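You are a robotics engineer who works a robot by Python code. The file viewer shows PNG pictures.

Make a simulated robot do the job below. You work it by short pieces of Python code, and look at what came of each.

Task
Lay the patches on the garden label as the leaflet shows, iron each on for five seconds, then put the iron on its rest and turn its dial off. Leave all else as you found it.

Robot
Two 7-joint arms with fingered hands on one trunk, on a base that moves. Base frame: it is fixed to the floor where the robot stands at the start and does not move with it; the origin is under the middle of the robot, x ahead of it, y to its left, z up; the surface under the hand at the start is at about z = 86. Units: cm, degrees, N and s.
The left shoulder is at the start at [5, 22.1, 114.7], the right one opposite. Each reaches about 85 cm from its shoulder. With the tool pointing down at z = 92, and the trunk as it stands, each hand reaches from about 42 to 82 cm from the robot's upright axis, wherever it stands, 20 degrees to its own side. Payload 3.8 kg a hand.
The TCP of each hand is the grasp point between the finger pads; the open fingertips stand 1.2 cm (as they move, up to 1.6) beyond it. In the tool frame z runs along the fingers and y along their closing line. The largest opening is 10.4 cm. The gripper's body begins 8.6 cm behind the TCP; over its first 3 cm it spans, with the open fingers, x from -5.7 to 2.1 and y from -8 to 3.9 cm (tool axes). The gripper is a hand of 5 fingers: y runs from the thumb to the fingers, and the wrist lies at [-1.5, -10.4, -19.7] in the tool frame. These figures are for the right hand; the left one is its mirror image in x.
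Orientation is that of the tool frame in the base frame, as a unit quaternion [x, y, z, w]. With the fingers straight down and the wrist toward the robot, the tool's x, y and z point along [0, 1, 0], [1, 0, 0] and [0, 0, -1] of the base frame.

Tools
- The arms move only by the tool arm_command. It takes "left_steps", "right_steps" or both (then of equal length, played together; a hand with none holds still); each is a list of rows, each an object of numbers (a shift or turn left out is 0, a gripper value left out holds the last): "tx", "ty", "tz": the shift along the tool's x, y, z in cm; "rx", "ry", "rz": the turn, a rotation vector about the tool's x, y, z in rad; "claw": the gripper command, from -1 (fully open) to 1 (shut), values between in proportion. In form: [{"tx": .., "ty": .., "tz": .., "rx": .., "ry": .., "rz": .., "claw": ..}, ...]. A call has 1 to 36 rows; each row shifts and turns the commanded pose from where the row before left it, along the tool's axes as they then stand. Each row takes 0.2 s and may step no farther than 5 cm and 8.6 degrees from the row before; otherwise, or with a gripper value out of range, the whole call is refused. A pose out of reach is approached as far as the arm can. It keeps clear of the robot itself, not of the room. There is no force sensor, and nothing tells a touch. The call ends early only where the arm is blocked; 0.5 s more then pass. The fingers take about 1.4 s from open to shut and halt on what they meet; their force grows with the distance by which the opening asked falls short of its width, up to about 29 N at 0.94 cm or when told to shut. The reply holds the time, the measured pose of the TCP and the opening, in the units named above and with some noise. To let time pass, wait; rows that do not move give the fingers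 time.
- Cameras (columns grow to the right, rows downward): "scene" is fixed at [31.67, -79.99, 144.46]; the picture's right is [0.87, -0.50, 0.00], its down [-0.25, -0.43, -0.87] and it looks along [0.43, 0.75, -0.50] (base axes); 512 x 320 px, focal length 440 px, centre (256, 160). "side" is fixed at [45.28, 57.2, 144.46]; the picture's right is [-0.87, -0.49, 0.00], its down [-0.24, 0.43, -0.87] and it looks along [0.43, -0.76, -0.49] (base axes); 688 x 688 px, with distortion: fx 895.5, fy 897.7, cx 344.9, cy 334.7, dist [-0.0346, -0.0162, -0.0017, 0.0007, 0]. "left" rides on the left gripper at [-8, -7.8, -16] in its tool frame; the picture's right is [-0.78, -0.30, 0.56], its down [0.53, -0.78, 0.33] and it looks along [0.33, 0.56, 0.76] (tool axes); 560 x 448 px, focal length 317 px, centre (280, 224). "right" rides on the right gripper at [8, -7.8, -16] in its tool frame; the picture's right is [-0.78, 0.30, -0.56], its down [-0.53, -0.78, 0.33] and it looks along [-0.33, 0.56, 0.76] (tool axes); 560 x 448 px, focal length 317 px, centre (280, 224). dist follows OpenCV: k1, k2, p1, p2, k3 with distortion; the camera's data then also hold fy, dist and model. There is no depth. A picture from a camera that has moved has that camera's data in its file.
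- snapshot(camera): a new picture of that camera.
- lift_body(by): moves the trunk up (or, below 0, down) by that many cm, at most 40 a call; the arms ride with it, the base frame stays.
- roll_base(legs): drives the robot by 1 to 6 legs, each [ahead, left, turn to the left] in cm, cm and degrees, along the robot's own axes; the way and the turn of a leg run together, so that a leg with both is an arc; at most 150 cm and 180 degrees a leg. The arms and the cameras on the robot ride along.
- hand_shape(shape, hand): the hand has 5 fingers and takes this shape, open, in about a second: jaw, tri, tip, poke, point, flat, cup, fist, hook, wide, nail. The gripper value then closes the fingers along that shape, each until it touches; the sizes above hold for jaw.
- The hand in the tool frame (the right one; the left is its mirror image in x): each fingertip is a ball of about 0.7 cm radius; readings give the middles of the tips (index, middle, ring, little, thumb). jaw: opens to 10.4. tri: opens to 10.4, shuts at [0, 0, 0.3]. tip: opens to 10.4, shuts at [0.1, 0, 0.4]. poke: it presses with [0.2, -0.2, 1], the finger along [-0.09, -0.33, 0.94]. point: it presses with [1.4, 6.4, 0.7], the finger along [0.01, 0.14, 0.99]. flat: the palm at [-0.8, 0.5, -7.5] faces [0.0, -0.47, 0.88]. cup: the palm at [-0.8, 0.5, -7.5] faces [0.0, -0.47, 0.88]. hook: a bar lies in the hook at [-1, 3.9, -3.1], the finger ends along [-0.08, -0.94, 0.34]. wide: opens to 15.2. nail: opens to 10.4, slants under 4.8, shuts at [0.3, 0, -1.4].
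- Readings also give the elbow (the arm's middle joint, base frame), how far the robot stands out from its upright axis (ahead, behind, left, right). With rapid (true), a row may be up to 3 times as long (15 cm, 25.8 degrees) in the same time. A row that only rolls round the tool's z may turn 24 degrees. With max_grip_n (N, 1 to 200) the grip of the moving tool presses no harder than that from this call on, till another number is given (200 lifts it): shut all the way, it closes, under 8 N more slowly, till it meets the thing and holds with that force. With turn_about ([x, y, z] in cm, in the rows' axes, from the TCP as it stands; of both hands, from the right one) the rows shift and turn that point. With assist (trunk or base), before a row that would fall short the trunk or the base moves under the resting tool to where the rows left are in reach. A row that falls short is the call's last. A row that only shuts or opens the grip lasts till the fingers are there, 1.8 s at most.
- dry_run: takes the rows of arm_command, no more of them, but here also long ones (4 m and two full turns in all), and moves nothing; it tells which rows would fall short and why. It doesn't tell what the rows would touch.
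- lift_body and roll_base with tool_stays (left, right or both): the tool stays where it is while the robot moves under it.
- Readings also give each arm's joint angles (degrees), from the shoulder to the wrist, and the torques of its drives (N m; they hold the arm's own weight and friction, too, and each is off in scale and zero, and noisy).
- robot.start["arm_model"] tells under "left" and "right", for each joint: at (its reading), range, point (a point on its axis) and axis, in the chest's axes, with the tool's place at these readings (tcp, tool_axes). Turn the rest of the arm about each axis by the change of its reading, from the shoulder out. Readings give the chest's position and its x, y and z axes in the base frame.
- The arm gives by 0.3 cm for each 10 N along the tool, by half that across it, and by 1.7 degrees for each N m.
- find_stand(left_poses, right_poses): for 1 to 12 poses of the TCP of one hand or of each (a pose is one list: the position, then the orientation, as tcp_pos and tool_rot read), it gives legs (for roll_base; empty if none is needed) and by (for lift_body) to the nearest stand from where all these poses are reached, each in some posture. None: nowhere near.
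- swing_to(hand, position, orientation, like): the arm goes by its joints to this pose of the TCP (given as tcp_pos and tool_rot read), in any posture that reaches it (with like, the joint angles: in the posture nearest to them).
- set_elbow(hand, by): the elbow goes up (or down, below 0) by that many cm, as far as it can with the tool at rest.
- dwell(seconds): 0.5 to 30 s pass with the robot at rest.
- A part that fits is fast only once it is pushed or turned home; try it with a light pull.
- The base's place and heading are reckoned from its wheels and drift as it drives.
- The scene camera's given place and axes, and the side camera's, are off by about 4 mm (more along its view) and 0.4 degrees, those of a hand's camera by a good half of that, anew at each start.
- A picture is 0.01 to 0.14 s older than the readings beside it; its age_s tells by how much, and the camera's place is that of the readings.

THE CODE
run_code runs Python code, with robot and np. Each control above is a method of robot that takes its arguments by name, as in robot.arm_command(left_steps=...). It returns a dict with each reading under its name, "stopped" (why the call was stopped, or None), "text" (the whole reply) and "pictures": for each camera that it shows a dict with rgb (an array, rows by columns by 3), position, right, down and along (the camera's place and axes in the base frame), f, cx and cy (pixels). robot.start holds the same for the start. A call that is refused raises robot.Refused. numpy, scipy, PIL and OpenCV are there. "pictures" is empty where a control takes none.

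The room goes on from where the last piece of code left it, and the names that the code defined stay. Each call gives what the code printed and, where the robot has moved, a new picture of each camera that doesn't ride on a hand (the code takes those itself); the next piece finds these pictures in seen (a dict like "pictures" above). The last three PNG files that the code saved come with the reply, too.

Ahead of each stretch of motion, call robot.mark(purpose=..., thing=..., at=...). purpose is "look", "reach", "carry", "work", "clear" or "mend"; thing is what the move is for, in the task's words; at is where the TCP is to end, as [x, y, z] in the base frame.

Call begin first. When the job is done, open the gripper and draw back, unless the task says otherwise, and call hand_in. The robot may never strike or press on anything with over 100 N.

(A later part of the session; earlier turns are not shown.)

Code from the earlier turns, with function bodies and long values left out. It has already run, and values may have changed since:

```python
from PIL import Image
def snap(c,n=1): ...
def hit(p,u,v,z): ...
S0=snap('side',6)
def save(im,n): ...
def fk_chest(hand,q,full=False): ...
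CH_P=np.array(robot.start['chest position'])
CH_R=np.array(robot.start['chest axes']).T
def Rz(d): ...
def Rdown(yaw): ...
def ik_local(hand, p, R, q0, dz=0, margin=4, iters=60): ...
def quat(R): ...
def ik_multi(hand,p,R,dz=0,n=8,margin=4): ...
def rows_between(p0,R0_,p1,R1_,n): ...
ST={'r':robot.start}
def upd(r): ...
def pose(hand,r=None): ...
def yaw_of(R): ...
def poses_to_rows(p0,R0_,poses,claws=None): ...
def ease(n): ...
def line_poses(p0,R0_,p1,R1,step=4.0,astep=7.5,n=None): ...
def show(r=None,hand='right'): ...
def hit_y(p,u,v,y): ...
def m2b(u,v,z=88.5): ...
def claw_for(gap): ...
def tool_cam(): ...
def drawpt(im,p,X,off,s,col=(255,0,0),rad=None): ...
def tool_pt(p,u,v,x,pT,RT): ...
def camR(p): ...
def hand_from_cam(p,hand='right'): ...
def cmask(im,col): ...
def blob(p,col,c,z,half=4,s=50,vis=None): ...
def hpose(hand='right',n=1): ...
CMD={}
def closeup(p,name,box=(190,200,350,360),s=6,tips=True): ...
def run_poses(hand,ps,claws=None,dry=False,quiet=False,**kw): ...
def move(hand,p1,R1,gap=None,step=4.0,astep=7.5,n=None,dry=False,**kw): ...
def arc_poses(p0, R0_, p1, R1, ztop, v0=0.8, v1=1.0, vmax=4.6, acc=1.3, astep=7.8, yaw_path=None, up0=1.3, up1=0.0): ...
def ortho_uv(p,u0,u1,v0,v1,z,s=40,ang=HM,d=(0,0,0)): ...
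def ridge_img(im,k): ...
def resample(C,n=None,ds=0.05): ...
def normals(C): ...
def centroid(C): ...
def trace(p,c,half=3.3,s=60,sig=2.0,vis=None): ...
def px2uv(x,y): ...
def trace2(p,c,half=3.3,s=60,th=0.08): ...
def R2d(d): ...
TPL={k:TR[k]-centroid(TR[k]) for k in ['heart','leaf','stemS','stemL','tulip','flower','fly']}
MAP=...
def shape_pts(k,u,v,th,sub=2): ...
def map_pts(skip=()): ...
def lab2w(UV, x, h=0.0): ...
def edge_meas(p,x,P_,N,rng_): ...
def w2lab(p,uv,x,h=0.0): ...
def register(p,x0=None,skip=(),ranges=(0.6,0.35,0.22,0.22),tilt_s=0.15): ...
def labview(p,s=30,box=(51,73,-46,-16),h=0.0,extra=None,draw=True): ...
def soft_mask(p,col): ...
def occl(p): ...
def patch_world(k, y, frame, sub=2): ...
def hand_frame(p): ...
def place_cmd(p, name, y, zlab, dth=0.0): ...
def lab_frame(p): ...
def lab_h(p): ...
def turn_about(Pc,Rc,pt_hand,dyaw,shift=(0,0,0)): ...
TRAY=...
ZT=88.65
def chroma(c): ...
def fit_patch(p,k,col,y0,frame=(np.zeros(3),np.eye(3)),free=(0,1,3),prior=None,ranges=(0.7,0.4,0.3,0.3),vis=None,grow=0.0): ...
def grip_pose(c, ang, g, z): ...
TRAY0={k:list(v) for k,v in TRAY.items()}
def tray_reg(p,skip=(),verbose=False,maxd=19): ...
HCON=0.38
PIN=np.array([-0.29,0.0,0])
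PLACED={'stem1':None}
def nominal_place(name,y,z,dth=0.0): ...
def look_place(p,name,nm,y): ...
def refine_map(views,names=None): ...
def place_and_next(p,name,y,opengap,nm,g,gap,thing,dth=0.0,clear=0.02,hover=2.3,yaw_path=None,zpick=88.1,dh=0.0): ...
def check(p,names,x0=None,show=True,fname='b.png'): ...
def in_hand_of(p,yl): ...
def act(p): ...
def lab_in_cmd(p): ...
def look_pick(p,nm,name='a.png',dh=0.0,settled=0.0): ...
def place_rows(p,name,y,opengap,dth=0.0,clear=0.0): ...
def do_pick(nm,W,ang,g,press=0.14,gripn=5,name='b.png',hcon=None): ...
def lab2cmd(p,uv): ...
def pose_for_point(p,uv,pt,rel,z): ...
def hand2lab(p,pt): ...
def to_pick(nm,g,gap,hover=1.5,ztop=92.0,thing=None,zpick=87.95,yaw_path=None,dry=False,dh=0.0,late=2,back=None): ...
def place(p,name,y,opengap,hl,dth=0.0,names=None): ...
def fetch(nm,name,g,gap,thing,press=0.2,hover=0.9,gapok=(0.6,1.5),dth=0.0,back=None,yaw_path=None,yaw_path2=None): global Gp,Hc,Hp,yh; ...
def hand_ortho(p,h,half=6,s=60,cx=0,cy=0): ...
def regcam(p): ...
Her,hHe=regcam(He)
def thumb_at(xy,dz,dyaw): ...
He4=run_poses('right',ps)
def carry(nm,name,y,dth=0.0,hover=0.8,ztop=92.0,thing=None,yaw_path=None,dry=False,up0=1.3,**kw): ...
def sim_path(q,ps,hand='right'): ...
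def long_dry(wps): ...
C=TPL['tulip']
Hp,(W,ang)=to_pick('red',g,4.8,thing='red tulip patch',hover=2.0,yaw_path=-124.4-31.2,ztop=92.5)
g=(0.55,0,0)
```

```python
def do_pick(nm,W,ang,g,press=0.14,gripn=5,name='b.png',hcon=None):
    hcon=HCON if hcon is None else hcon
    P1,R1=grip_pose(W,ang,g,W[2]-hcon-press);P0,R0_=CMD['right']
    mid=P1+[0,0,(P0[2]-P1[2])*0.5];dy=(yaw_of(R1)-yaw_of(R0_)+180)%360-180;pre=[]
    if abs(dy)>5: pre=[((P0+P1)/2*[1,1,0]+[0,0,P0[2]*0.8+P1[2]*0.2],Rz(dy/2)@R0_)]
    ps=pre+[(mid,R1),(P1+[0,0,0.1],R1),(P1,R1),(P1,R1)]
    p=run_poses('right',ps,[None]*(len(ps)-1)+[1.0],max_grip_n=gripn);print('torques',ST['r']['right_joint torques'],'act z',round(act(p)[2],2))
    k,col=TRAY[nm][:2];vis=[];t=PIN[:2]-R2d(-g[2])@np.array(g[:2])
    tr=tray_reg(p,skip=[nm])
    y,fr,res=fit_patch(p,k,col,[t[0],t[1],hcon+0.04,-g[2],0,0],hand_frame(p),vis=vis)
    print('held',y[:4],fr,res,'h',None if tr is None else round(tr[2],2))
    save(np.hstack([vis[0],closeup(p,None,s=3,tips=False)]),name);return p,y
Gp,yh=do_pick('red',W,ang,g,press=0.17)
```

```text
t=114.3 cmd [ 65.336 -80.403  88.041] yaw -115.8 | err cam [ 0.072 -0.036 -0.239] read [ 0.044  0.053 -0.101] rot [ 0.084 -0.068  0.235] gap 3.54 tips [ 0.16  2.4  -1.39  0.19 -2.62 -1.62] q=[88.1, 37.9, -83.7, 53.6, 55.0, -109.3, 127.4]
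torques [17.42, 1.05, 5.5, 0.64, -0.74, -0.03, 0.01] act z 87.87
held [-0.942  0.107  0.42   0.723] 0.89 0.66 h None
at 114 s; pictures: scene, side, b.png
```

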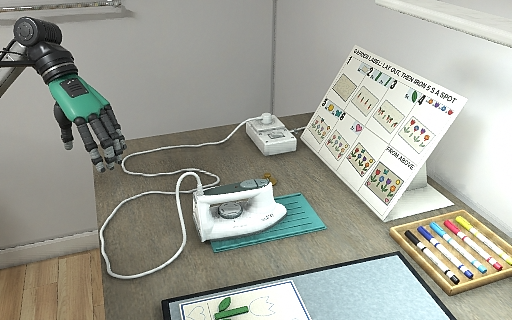

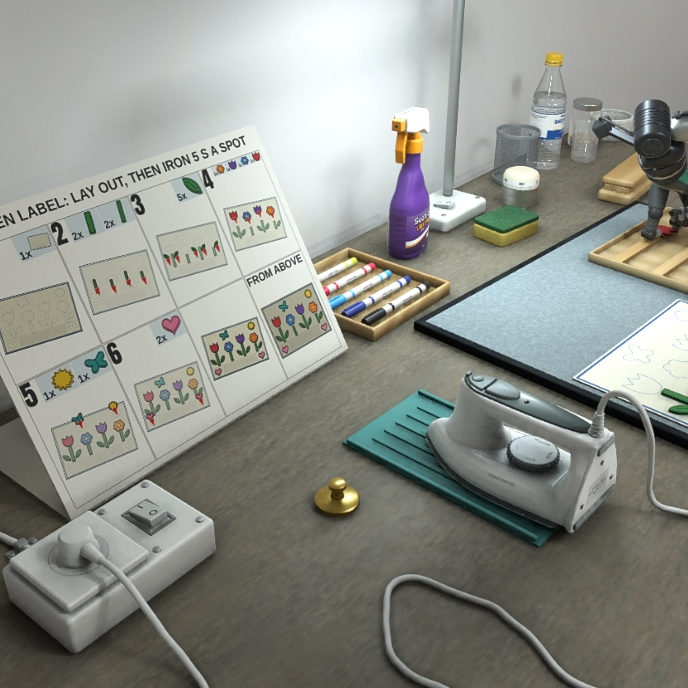

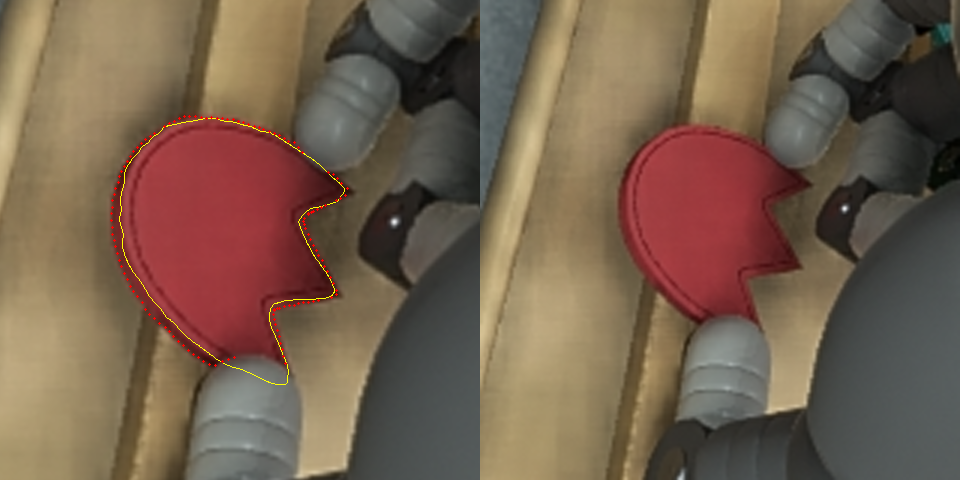

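```python
yp=76.3-yh[3]-yaw_of(CMD['right'][1]);print(yp)
Hc,(y1,y2)=carry('red','red',yh,thing='red tulip patch',hover=1.5,ztop=93,yaw_path=yp)
```

```text
191.3451044319055
t=120.8 cmd [ 59.025 -36.572  88.7  ] yaw 75.6 | err cam [ 0.016  0.058 -0.42 ] read [ 0.095 -0.058 -0.23 ] rot [ 0.152 -0.147  0.058] gap 3.21 tips [ 0.25  2.23 -1.3   0.15 -2.58 -1.48] q=[86.3, 31.1, -85.4, 88.6, 93.7, -53.3, -23.0]
reg (array([ 0.345,  0.467, -0.169,  0.245, -0.226, -0.152]), np.int64(585), np.float64(0.0031311198136937312)) label h -1.13
flat fit [-1.078  0.177  0.42  -1.717] 0.77 0.97
tilt fit [-1.127  0.142  0.41   1.999 -2.255  7.601] 0.77 0.21
at 121 s; pictures: scene, side, a.png
```

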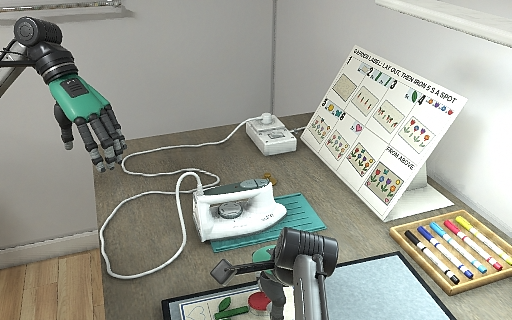

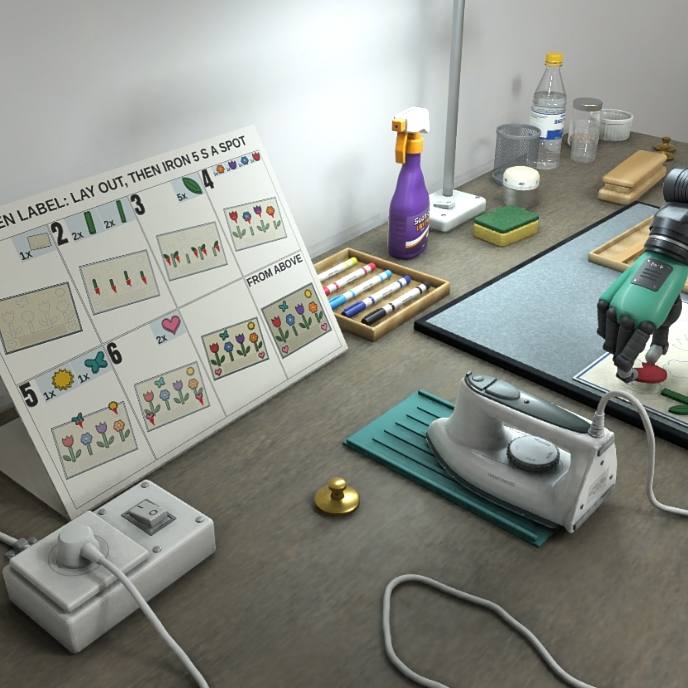

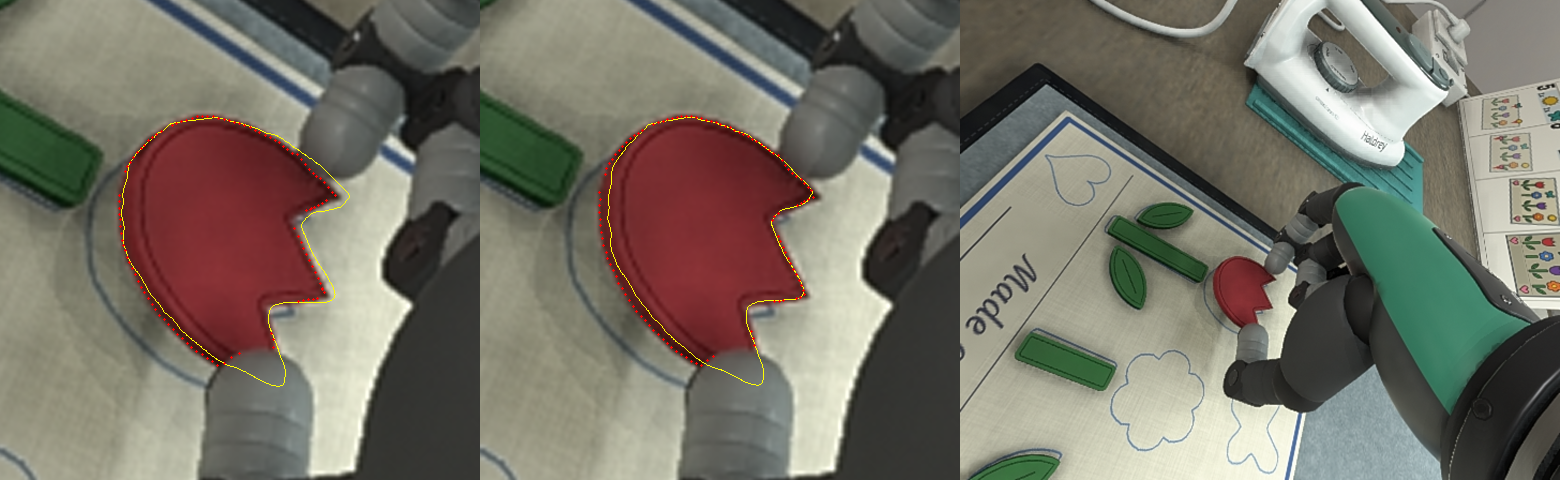

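```python
yh=y2.copy();yh[0]=-1.19;yh[1]=0.11;yh[3]=1.6
Dp=place(Hc,'red',yh,4.4,0.2,names=['stem1','leaf1','leaf2','stem2','red'])
```

```text
place red [ 59.389 -36.502  87.371] dyaw -1.0 shift [ 0.365  0.07  -1.329]
t=122.7 cmd [ 59.389 -36.502  87.371] yaw 74.7 | err cam [-0.002  0.108 -0.246] read [-0.039  0.152 -0.141] rot [0.162 0.06  0.272] gap 4.41 tips [ 0.09  2.87 -1.37  0.15 -3.04 -1.49] q=[85.3, 30.3, -85.8, 87.3, 92.6, -52.2, -22.7]
reg (array([ 0.412,  0.382, -0.125,  0.309, -0.198, -0.021]), np.int64(515), np.float64(0.0034968333772945072)) label h 0.07
  stem1: du 0.25 dv 0.01 dth 1.3 seen 0.9 res 0.32
  leaf1: du 0.08 dv -0.03 dth 3.9 seen 0.96 res 0.15
  leaf2: du -0.00 dv -0.03 dth 0.9 seen 1.0 res 0.14
  stem2: du -0.03 dv -0.16 dth 0.7 seen 0.8 res 0.26
  red: du -0.05 dv 0.16 dth -1.1 seen 0.68 res 0.24
at 123 s; pictures: scene, side, b.png
```

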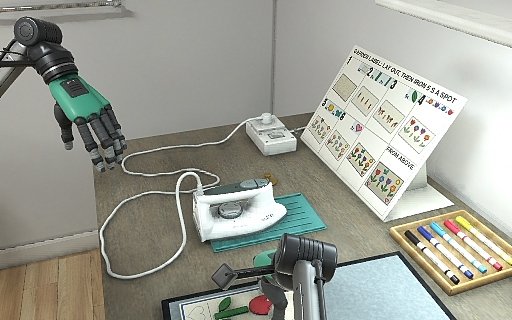

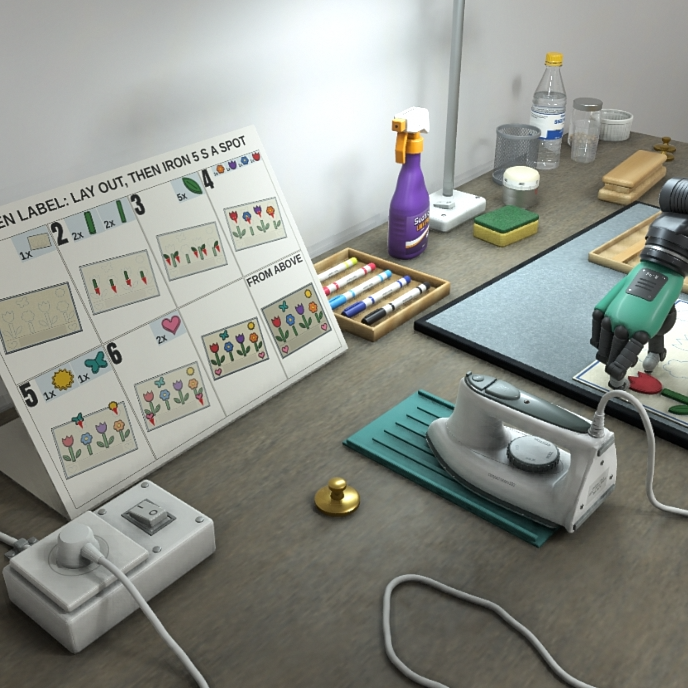

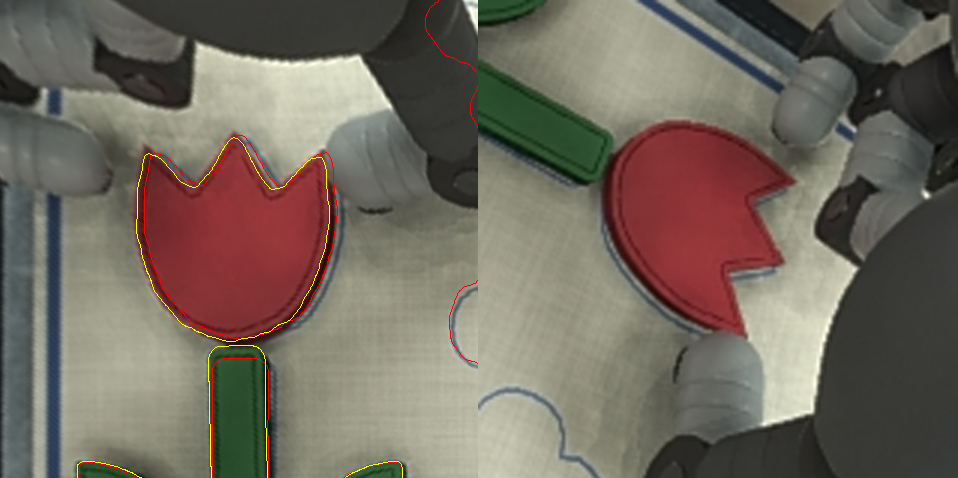

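```python
y,fr,res=fit_patch(Her,'flower','blue',[*TRAY['blue'][2:4],ZT,-14,0,0]);print(y,fr,res);TRAY['blue'][2:]=[y[0],y[1],y[3]];TRAY0['blue'][2:]=[y[0],y[1],y[3]]
PIN=np.array([-0.24,0.05,0])
y1,y2=fetch('blue','blue',(0,0,30),4.45,'blue flower patch',press=0.17,hover=1.2,gapok=(2.6,3.9))
```

```text
[ 53.966 -77.865  88.65  -11.052   0.      0.   ] 1.0 0.3
t=125.8 cmd [ 54.129 -77.584  89.45 ] yaw 108.9 | err cam [ 0.125 -0.064 -0.207] read [ 0.201 -0.176 -0.09 ] rot [-0.171 -0.035 -0.087] gap 4.41 tips [ 0.09  2.87 -1.37  0.15 -3.04 -1.49] q=[81.3, 65.3, -75.3, 69.2, 119.4, -96.8, -104.3]
blue h reg None h pose -0.88 in hand [ -0.169   0.171  -0.882 -30.1  ] 0.91 0.25 -> world [ 53.97  -77.592  88.549] -11.2 moved [0.004 0.273]
t=127.8 cmd [ 54.213 -77.562  87.999] yaw 108.8 | err cam [-0.054 -0.179 -0.017] read [ 0.147 -0.088 -0.019] rot [-0.157 -0.11   0.159] gap 3.58 tips [ 0.25  2.36 -1.45  0.22 -2.53 -1.57] q=[79.8, 64.8, -75.4, 68.5, 119.1, -95.6, -105.4]
torques [13.12, 2.79, 6.48, 0.96, 0.4, -0.21, -0.05] act z 87.98
held [ -0.162   0.178   0.42  -29.59 ] 0.77 0.27 h None
t=130.9 cmd [ 55.243 -42.124  88.4  ] yaw 105.9 | err cam [-0.149 -0.073 -0.505] read [-0.003 -0.116 -0.26 ] rot [0.183 0.161 0.225] gap 3.54 tips [ 0.22  2.53 -1.43  0.22 -2.53 -1.57] q=[83.2, 35.8, -81.0, 86.9, 110.3, -69.7, -61.8]
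reg (array([ 0.18 ,  0.396, -0.359,  0.187, -0.339, -0.243]), np.int64(608), np.float64(0.006611354105256942)) label h -0.92
flat fit [ -0.201   0.153   0.42  -28.719] 0.56 0.24
tilt fit [ -0.228   0.144   0.427 -29.52    0.56   -2.883] 0.55 0.23
at 131 s; pictures: scene, side, b.png, a.png
```

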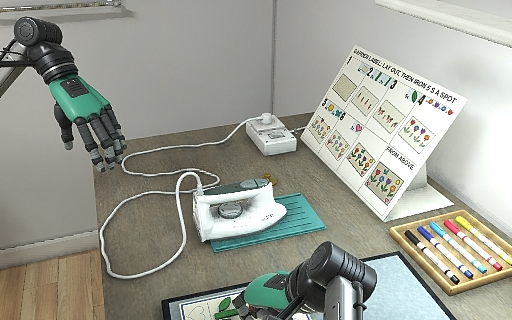

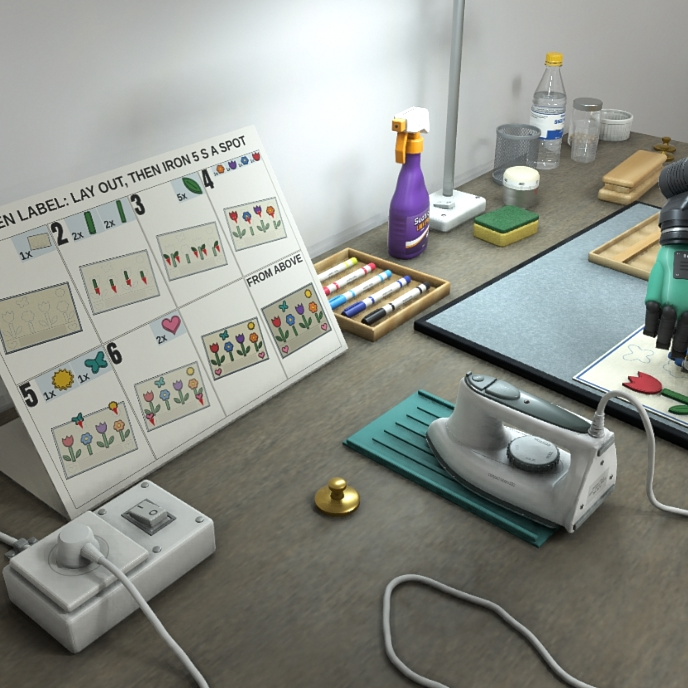

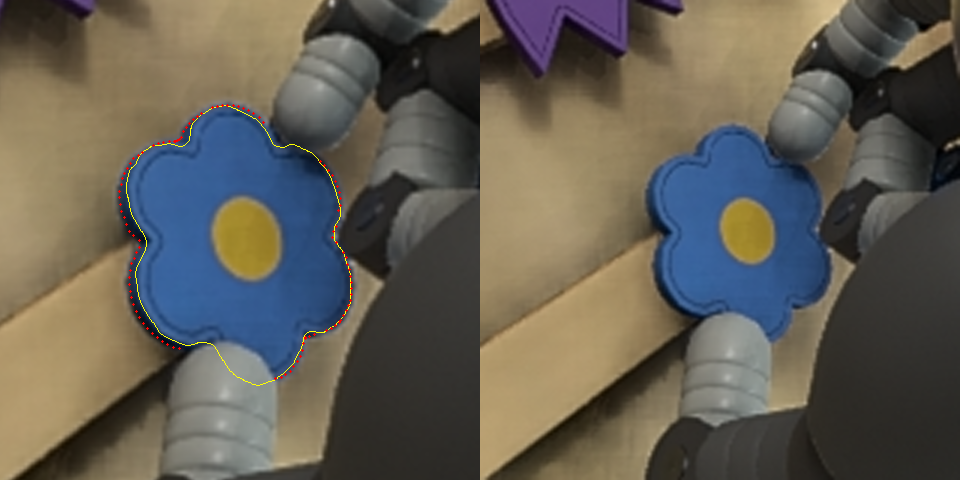

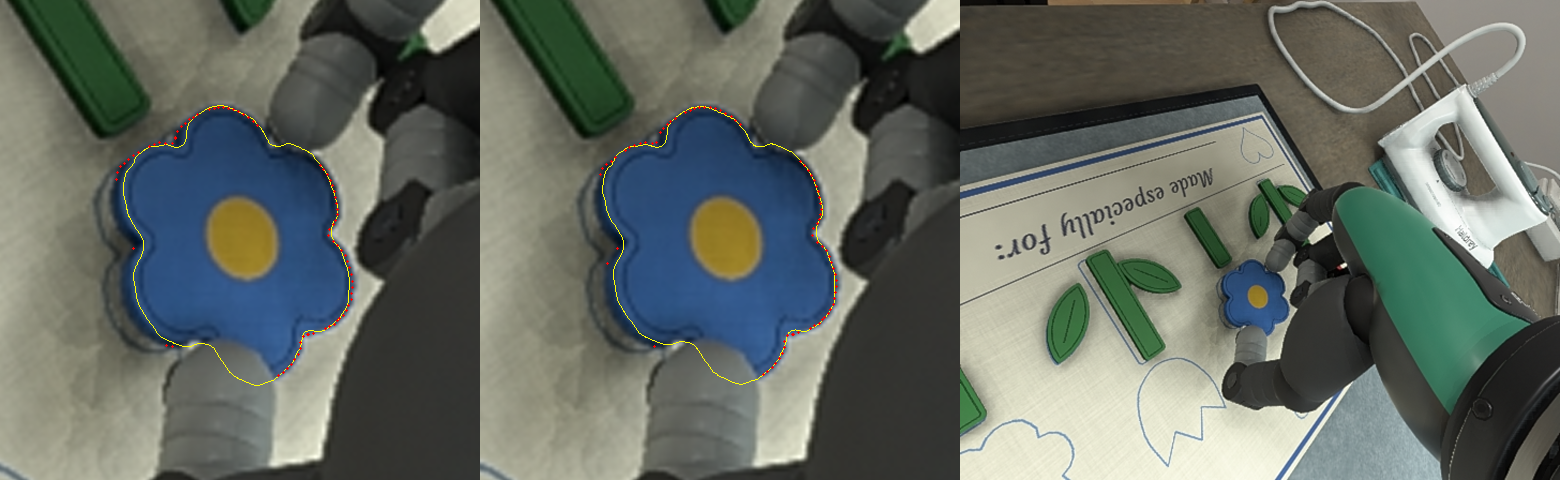

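```python
Dp=place(Hc,'blue',0.5*(y1+y2),4.45,0.22,names=['stem2','stem3','leaf3','leaf4','blue'])
Image.open('b.png').save('c.png')
assert np.hypot(*(PLACED['blue'][:2]-MAP['blue'][1:3]))<0.3
y1,y2=fetch('purple','purple',(0.45,0,0),4.8,'purple tulip patch',press=0.17,hover=1.3,gapok=(2.9,4.0))
```

```text
place blue [ 55.408 -41.829  87.26 ] dyaw -0.8 shift [ 0.164  0.295 -1.14 ]
t=132.7 cmd [ 55.408 -41.829  87.26 ] yaw 105.1 | err cam [-0.21   0.012 -0.345] read [-0.028 -0.171 -0.15 ] rot [0.235 0.043 0.265] gap 4.45 tips [ 0.14  2.9  -1.36  0.22 -2.95 -1.56] q=[82.1, 35.1, -81.3, 86.3, 109.3, -68.3, -61.6]
reg (array([ 0.167,  0.366, -0.141,  0.248, -0.276, -0.297]), np.int64(561), np.float64(0.005878693796980018)) label h 0.29
  stem2: du -0.02 dv -0.16 dth 0.8 seen 1.0 res 0.16
  stem3: du -0.00 dv 0.29 dth -1.3 seen 0.88 res 0.28
  leaf3: du -0.01 dv -0.08 dth -3.5 seen 0.99 res 0.2
  leaf4: du -0.02 dv 0.02 dth 1.2 seen 1.0 res 0.22
  blue: du -0.07 dv 0.07 dth -0.6 seen 0.76 res 0.34
t=135.8 cmd [ 48.295 -76.777  89.45 ] yaw 76.2 | err cam [ 0.239 -0.139 -0.31 ] read [ 0.275 -0.113 -0.19 ] rot [ 0.009 -0.056  0.307] gap 4.87 tips [ 0.1   3.16 -1.36  0.16 -3.24 -1.39] q=[72.4, 89.0, -73.6, 98.3, 124.7, -68.9, -76.8]
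purple h reg None h pose -0.78 in hand [-0.781  0.129 -0.78  -0.069] 0.95 0.25 -> world [ 47.67  -76.583  88.6  ] -13.9 moved [-0.046  0.231]
t=137.2 cmd [ 48.328 -76.797  88.05 ] yaw 76.1 | err cam [ 0.05   0.05  -0.109] read [ 0.142  0.027 -0.03 ] rot [ 0.178 -0.076  0.387] gap 3.87 tips [ 0.16  2.5  -1.38  0.21 -2.59 -1.49] q=[71.2, 88.6, -74.3, 97.9, 124.9, -67.4, -78.0]
torques [7.78, 5.69, 6.71, -0.31, 0.04, -0.08, -0.13] act z 87.98
held [-0.8    0.198  0.42   0.314] 0.87 0.32 h None
t=140.0 cmd [ 55.869 -48.935  88.5  ] yaw 75.7 | err cam [-0.086  0.003 -0.256] read [-0.089 -0.165 -0.21 ] rot [-0.106  0.09   0.319] gap 3.22 tips [ 0.24  2.28 -1.26  0.14 -2.41 -1.44] q=[82.5, 53.0, -81.7, 102.3, 99.5, -55.7, -33.4]
reg (array([ 0.389,  0.294, -0.187,  0.266, -0.289, -0.138]), np.int64(893), np.float64(0.0040735687729605355)) label h -1.06
flat fit [-0.908 -0.042  0.42   2.559] 0.63 0.41
tilt fit [-0.897 -0.017  0.391  2.472 -2.363  2.1  ] 0.62 0.29
at 140 s; pictures: scene, side, c.png, b.png, a.png
```

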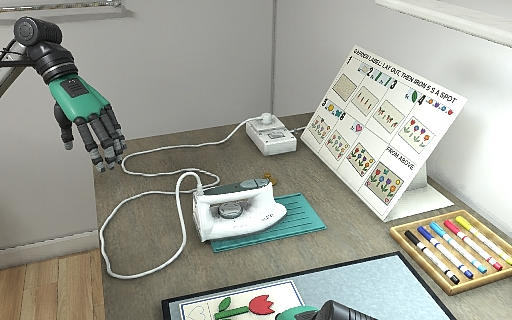

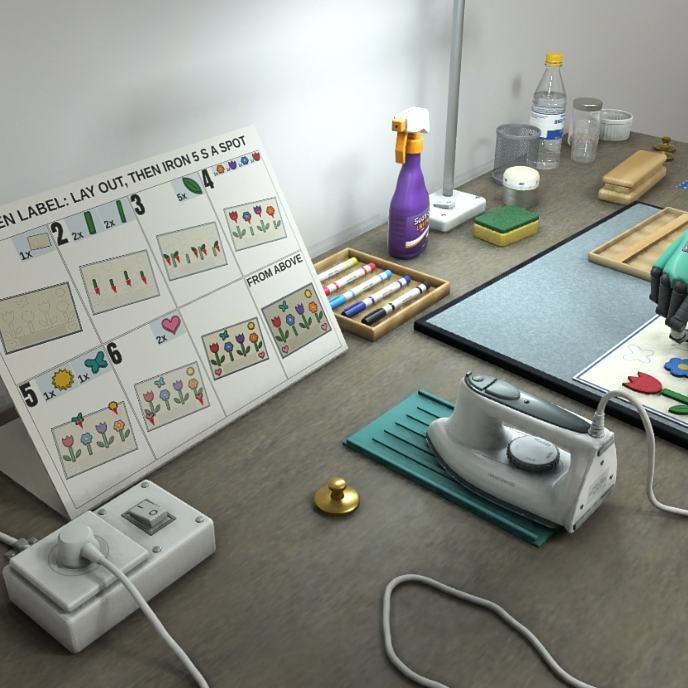

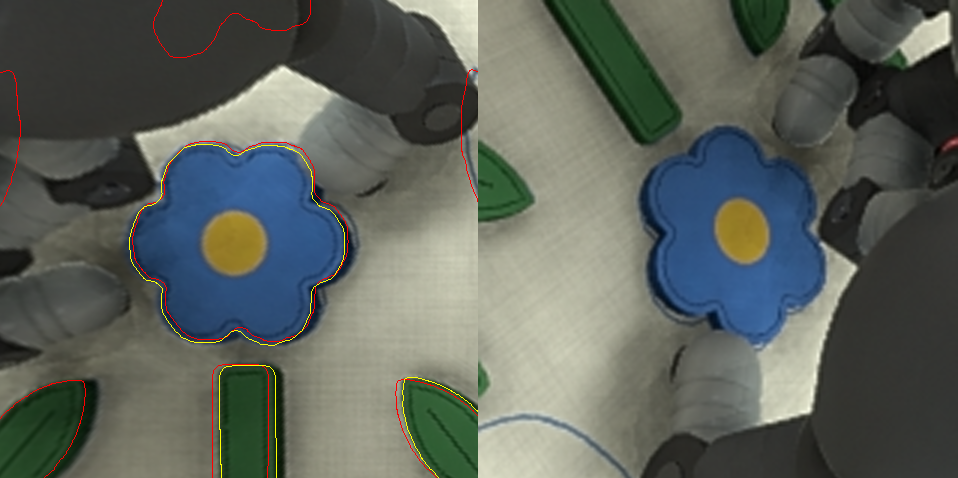

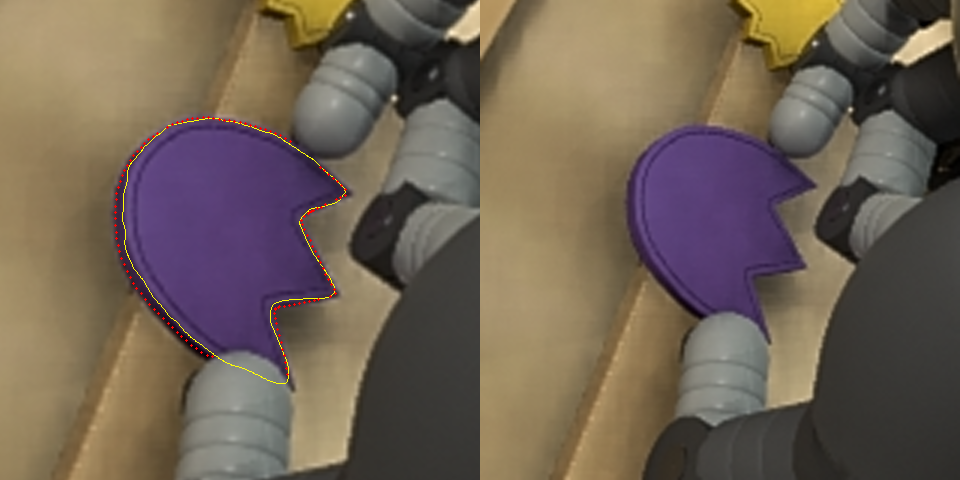

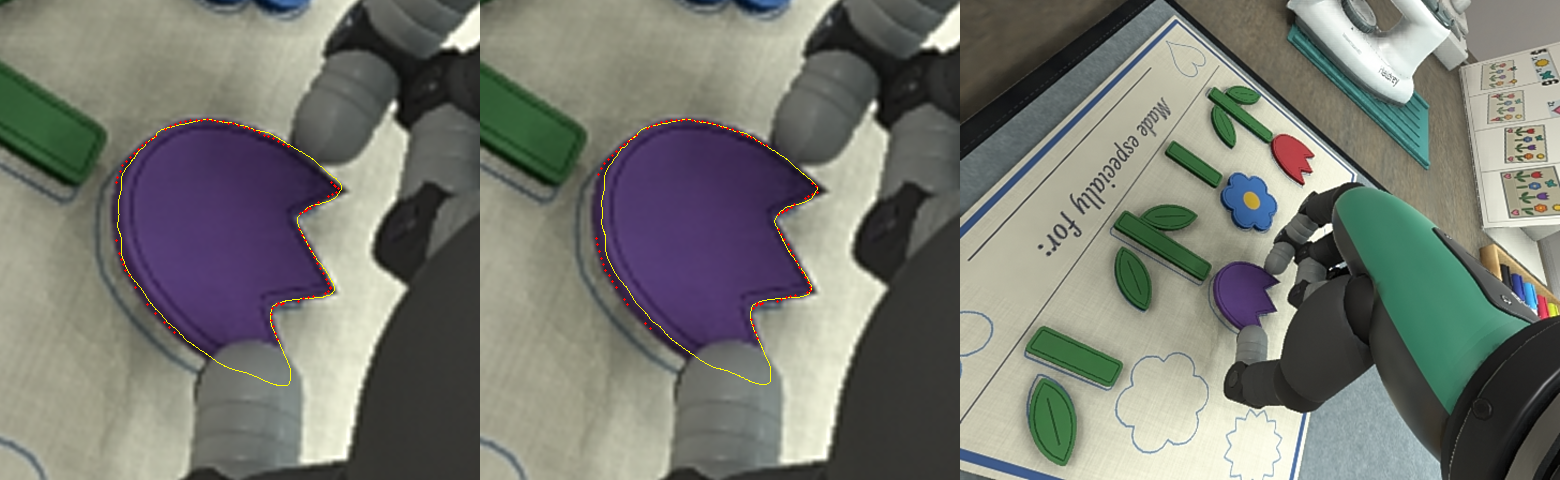

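```python
yh=y2.copy();yh[0]=-0.88;yh[1]=0.01
Dp=place(Hc,'purple',yh,4.45,0.15,names=['red','blue','stem3','leaf3','leaf4','stem4','leaf5','purple'])
Image.open('b.png').save('c.png')
assert np.hypot(*(PLACED['purple'][:2]-MAP['purple'][1:3]))<0.3
y1,y2=fetch('orange','orange',(0,0,30),4.45,'orange flower patch',press=0.15,hover=1.2,gapok=(2.6,3.9))
```

```text
place purple [ 56.215 -48.769  87.291] dyaw -2.5 shift [ 0.345  0.166 -1.209]
t=142.1 cmd [ 56.215 -48.769  87.291] yaw 73.2 | err cam [-0.058  0.078 -0.322] read [-0.095  0.009 -0.131] rot [-0.002  0.119  0.278] gap 4.4 tips [ 0.13  2.88 -1.34  0.06 -3.13 -1.38] q=[81.5, 52.5, -82.5, 101.9, 97.0, -53.5, -30.7]
reg (array([ 0.383,  0.325, -0.219,  0.203, -0.214, -0.064]), np.int64(815), np.float64(0.003886678726018959)) label h 0.18
  red: du -0.02 dv 0.19 dth -2.2 seen 0.64 res 0.18
  blue: du -0.06 dv 0.06 dth -0.9 seen 0.79 res 0.24
  stem3: du 0.01 dv 0.28 dth -1.2 seen 0.8 res 0.19
  leaf3: du -0.02 dv -0.11 dth -1.7 seen 0.97 res 0.11
  leaf4: du -0.02 dv 0.01 dth 1.1 seen 0.91 res 0.12
  stem4: du -0.06 dv 0.11 dth -0.4 seen 0.88 res 0.41
  leaf5: du 0.12 dv -0.14 dth -3.0 seen 0.78 res 0.23
  purple: du 0.13 dv 0.11 dth -1.9 seen 0.68 res 0.19
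t=144.4 cmd [ 44.336 -63.917  89.45 ] yaw 105.9 | err cam [-0.091 -0.033 -0.327] read [ 0.094 -0.023 -0.18 ] rot [-0.18   0.165  0.069] gap 4.4 tips [ 0.11  3.02 -1.36  0.06 -3.13 -1.38] q=[76.0, 79.1, -76.0, 112.1, 119.7, -75.5, -79.5]
orange h reg None h pose -0.78 in hand [ -0.084   0.268  -0.777 -29.68 ] 0.96 0.49 -> world [ 44.158 -63.751  88.602] -13.8 moved [-0.014  0.433]
t=146.2 cmd [ 44.403 -63.732  88.072] yaw 106.2 | err cam [ 0.089 -0.023 -0.126] read [ 0.117  0.022 -0.092] rot [-0.185  0.027  0.114] gap 3.61 tips [ 0.24  2.44 -1.54  0.02 -2.64 -1.55] q=[74.8, 78.0, -76.6, 111.2, 118.8, -74.4, -80.4]
torques [9.93, 3.18, 6.88, 0.83, 0.43, -0.01, -0.01] act z 87.96
held [ -0.228   0.233   0.42  -30.034] 0.92 0.49 h None
t=148.2 cmd [ 52.331 -54.49   88.4  ] yaw 106.3 | err cam [ 0.017 -0.052 -0.227] read [-0.031  0.04  -0.17 ] rot [-0.192  0.144  0.131] gap 3.57 tips [ 0.19  2.47 -1.4   0.2  -2.54 -1.47] q=[79.5, 55.4, -77.3, 96.8, 114.0, -74.7, -71.1]
reg (array([ 0.371,  0.213, -0.238,  0.243, -0.325, -0.057]), np.int64(641), np.float64(0.00749545410880881)) label h -1.01
flat fit [ -0.359   0.163   0.42  -30.137] 0.86 0.54
tilt fit [ -0.365   0.17    0.413 -30.561   1.857  -3.48 ] 0.87 0.31
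at 148 s; pictures: scene, side, c.png, b.png, a.png
```

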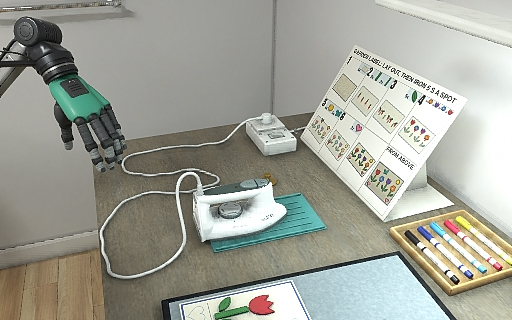

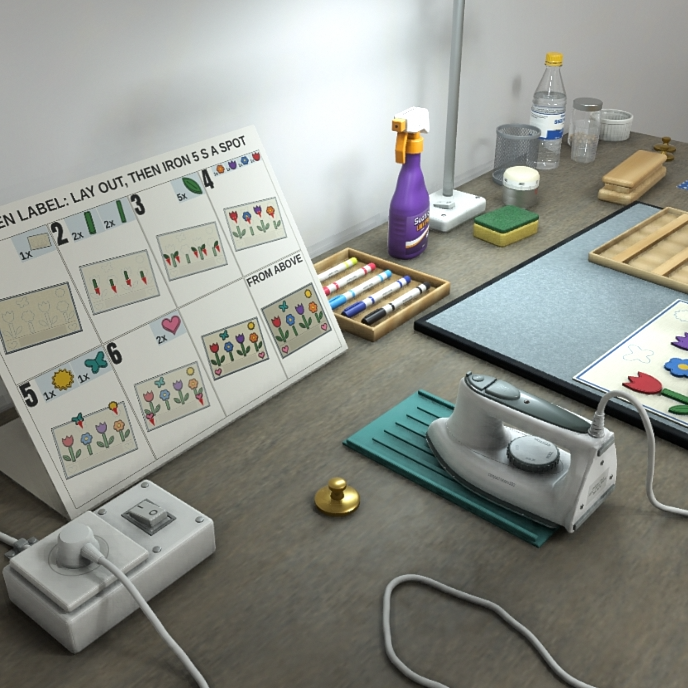

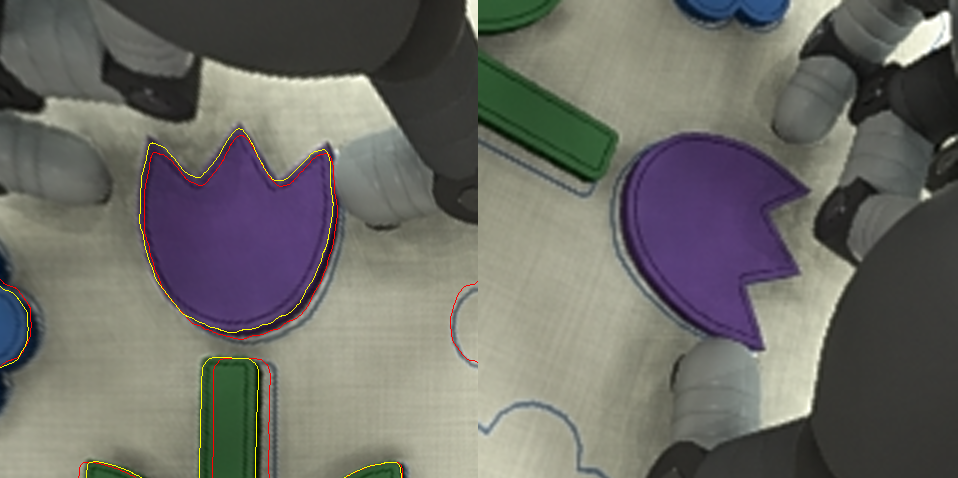

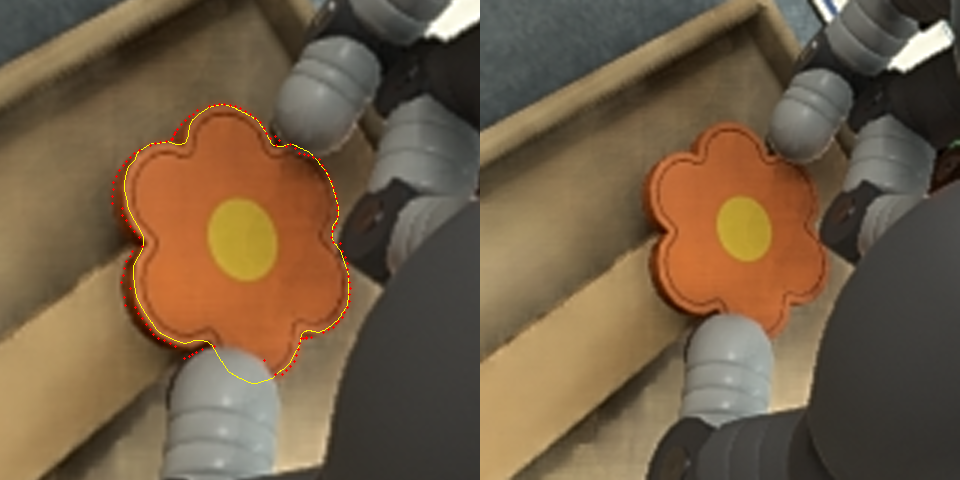

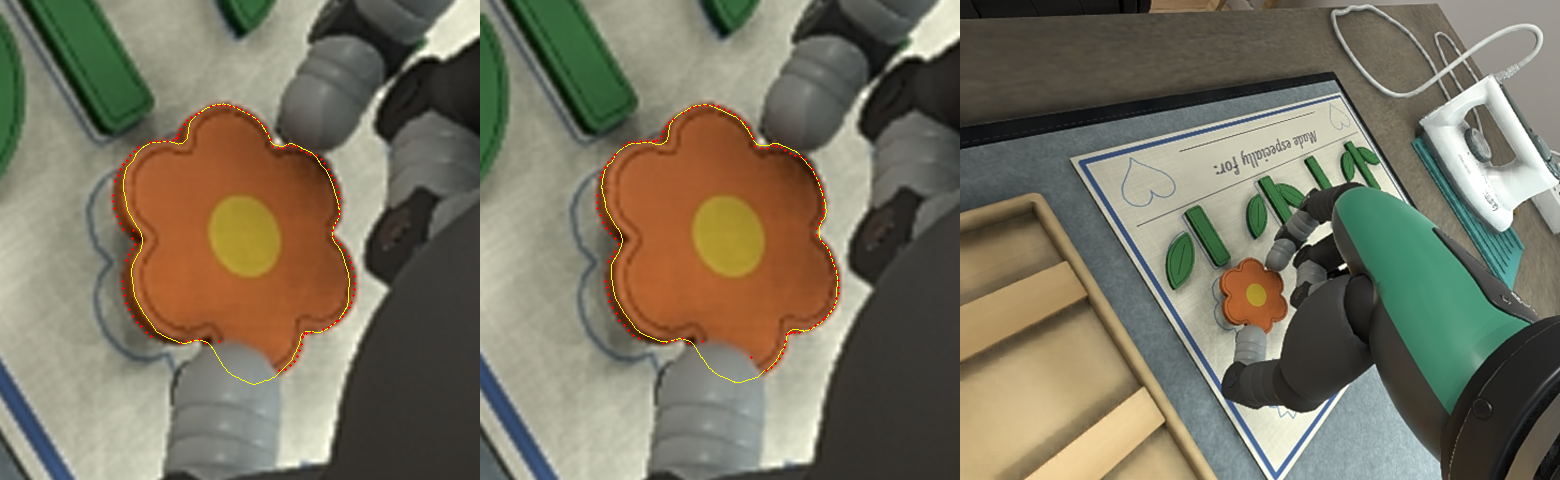

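```python
Dp=place(Hc,'orange',0.5*(y1+y2),4.3,0.17,names=['leaf4','stem4','leaf5','orange'])
Image.open('b.png').save('c.png')
assert np.hypot(*(PLACED['orange'][:2]-MAP['orange'][1:3]))<0.3
y1,y2=fetch('sun','sun',(0,0,-15),4.3,'sun patch',press=0.17,hover=1.2,gapok=(2.2,3.7))
```

```text
place orange [ 52.524 -54.365  87.223] dyaw 0.1 shift [ 0.193  0.125 -1.177]
t=149.6 cmd [ 52.524 -54.365  87.223] yaw 106.4 | err cam [ 0.049 -0.095 -0.108] read [ 0.056 -0.095 -0.213] rot [-0.117  0.053  0.001] gap 4.19 tips [ 0.23  2.77 -1.4   0.21 -2.95 -1.51] q=[78.2, 54.7, -77.6, 95.5, 113.3, -73.9, -72.3]
reg (array([ 0.325,  0.297, -0.013,  0.246, -0.236, -0.106]), np.int64(588), np.float64(0.007227611181342967)) label h 0.26
  leaf4: du -0.03 dv 0.01 dth -1.0 seen 0.75 res 0.07
  stem4: du -0.07 dv 0.12 dth -1.0 seen 0.61 res 0.1
  leaf5: du 0.09 dv -0.10 dth -3.7 seen 0.86 res 0.21
  orange: du 0.12 dv -0.11 dth 0.7 seen 0.91 res 0.29
t=152.2 cmd [ 49.175 -71.164  89.45 ] yaw 60.8 | err cam [-0.04  -0.096 -0.134] read [ 0.065 -0.026 -0.09 ] rot [0.146 0.221 0.19 ] gap 4.19 tips [ 0.1   2.86 -1.43  0.08 -2.89 -1.51] q=[73.5, 90.9, -75.2, 111.3, 115.4, -54.6, -51.4]
sun h reg None h pose -0.92 in hand [-0.18   0.116 -0.918 15.372] 0.99 0.72 -> world [ 49.055 -71.061  88.531] -13.8 moved [-0.015  0.193]
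t=153.7 cmd [ 49.241 -71.22   87.981] yaw 61.2 | err cam [ 0.044  0.131 -0.061] read [0.019 0.17  0.169] rot [0.24  0.07  0.425] gap 3.29 tips [ 0.17  2.24 -1.4   0.16 -2.48 -1.54] q=[72.2, 90.2, -76.0, 110.6, 115.6, -52.9, -53.1]
torques [6.75, 4.48, 6.24, 0.1, -0.22, -0.14, -0.11] act z 88.03
held [-0.212  0.19   0.42  14.855] 0.91 0.82 h None
t=155.9 cmd [ 57.324 -56.273  88.4  ] yaw 61.5 | err cam [-0.022 -0.03  -0.305] read [-0.154 -0.027 -0.13 ] rot [-0.027  0.232  0.077] gap 2.88 tips [ 0.25  2.1  -1.27  0.23 -2.28 -1.52] q=[79.9, 62.9, -79.4, 104.0, 96.6, -52.6, -26.5]
reg (array([ 0.504,  0.164, -0.299,  0.202, -0.307,  0.011]), np.int64(593), np.float64(0.0067271880899163515)) label h -0.99
flat fit [-0.31   0.012  0.42  16.401] 0.65 0.42
tilt fit [-0.282  0.064  0.334 14.43  -3.265 -5.329] 0.66 0.26
at 156 s; pictures: scene, side, c.png, b.png, a.png
```

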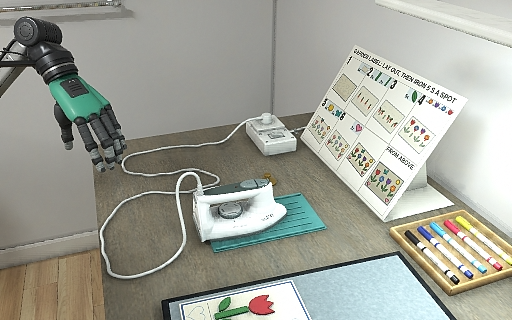

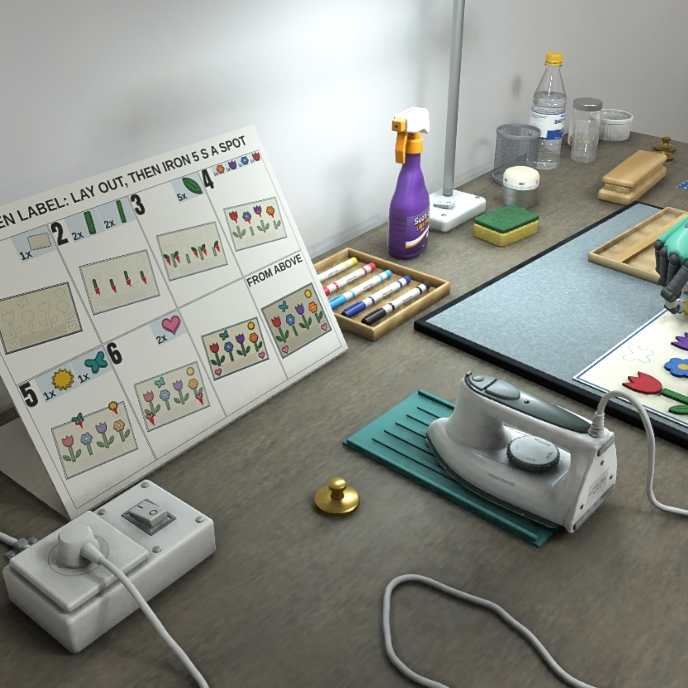

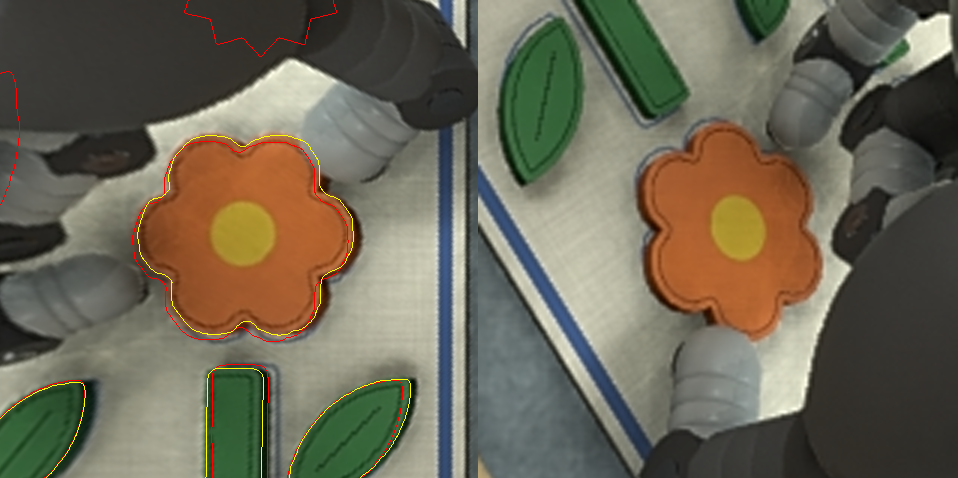

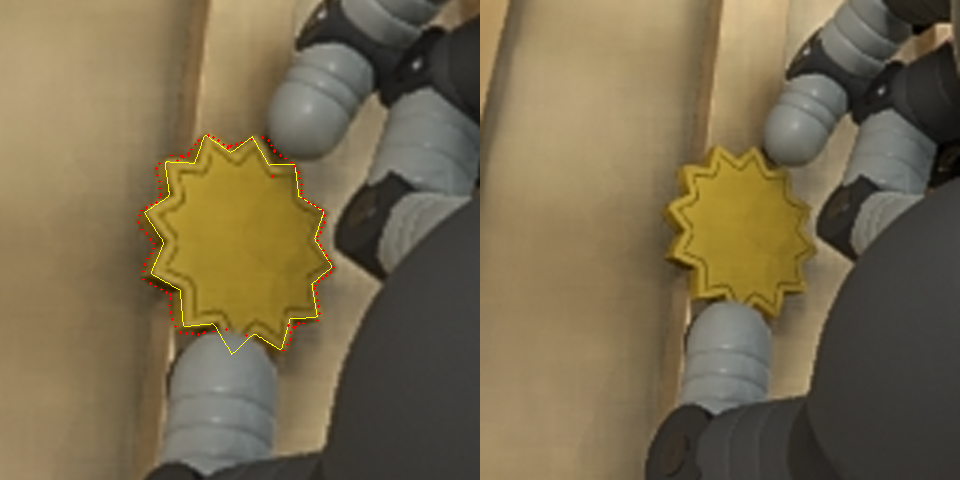

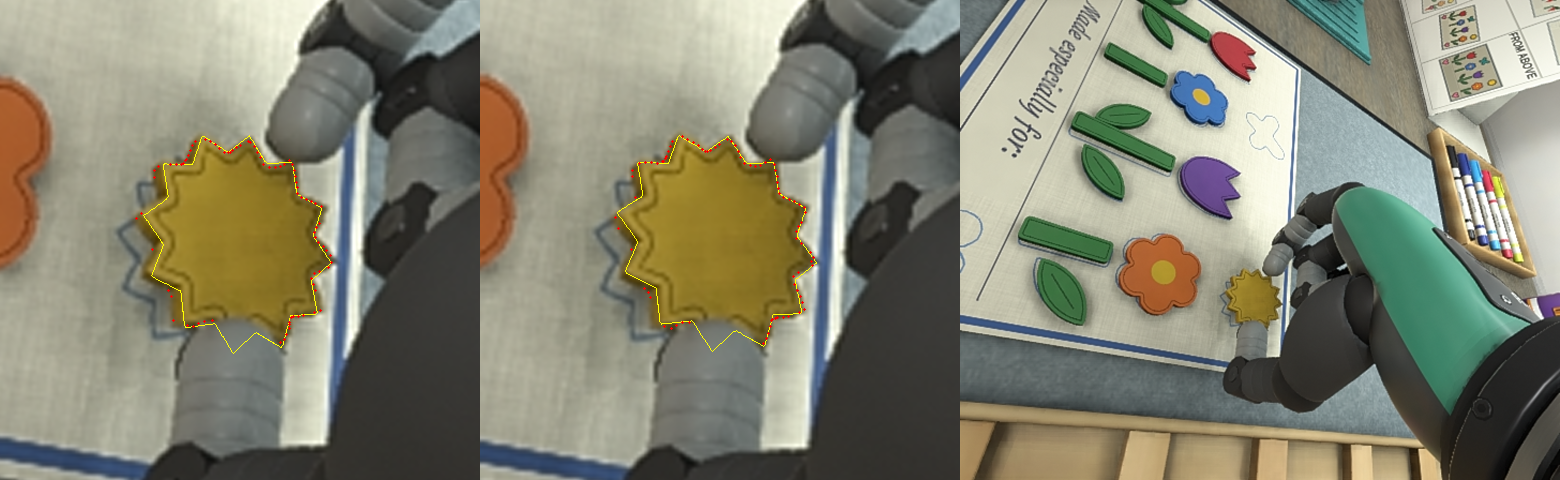

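```python
yh=y2.copy();yh[3]=15
Dp=place(Hc,'sun',yh,3.7,0.14,names=['purple','orange','stem4','leaf5','sun'])
Image.open('b.png').save('c.png')
Cf=TPL['fly']@R2d(-15).T
for sgn in (1,-1):
    m=(np.abs(Cf[:,0])<0.7)&(Cf[:,1]*sgn>0.5);i=np.argmin(np.abs(Cf[m,1]));print('notch',Cf[m][i])
y,fr,res=fit_patch(He4r:=regcam(He4)[0],'fly','teal',[*TRAY['fly'][2:4],ZT,-29,0,0]);print(y,fr,res,TRAY['fly'])
```

```text
place sun [ 57.674 -56.287  87.268] dyaw -0.3 shift [ 0.35  -0.014 -1.132]
t=157.8 cmd [ 57.674 -56.287  87.268] yaw 61.2 | err cam [-0.096 -0.171 -0.176] read [-0.004 -0.273 -0.098] rot [0.073 0.275 0.433] gap 3.69 tips [ 0.14  2.63 -1.31  0.15 -2.52 -1.45] q=[78.8, 62.2, -79.6, 102.4, 96.5, -51.6, -27.9]
reg (array([ 0.392,  0.126, -0.142,  0.199, -0.234,  0.137]), np.int64(487), np.float64(0.006845700362986505)) label h 0.14
  purple: du 0.12 dv 0.13 dth -2.2 seen 0.6 res 0.19
  orange: du 0.13 dv -0.11 dth 0.5 seen 0.84 res 0.29
  stem4: du -0.07 dv 0.12 dth -0.9 seen 0.6 res 0.09
  leaf5: du 0.11 dv -0.12 dth -3.1 seen 0.97 res 0.21
  sun: du 0.14 dv -0.03 dth 0.3 seen 0.69 res 0.27
notch [-0.223  1.233]
notch [-0.278 -1.23 ]
[ 58.667 -85.419  88.65  -29.3     0.      0.   ] 1.0 0.51 ['fly', 'teal', np.float64(58.656161293236636), np.float64(-85.40956518365248), np.float64(-28.975327852682156)]
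at 158 s; pictures: scene, side, b.png, c.png
```

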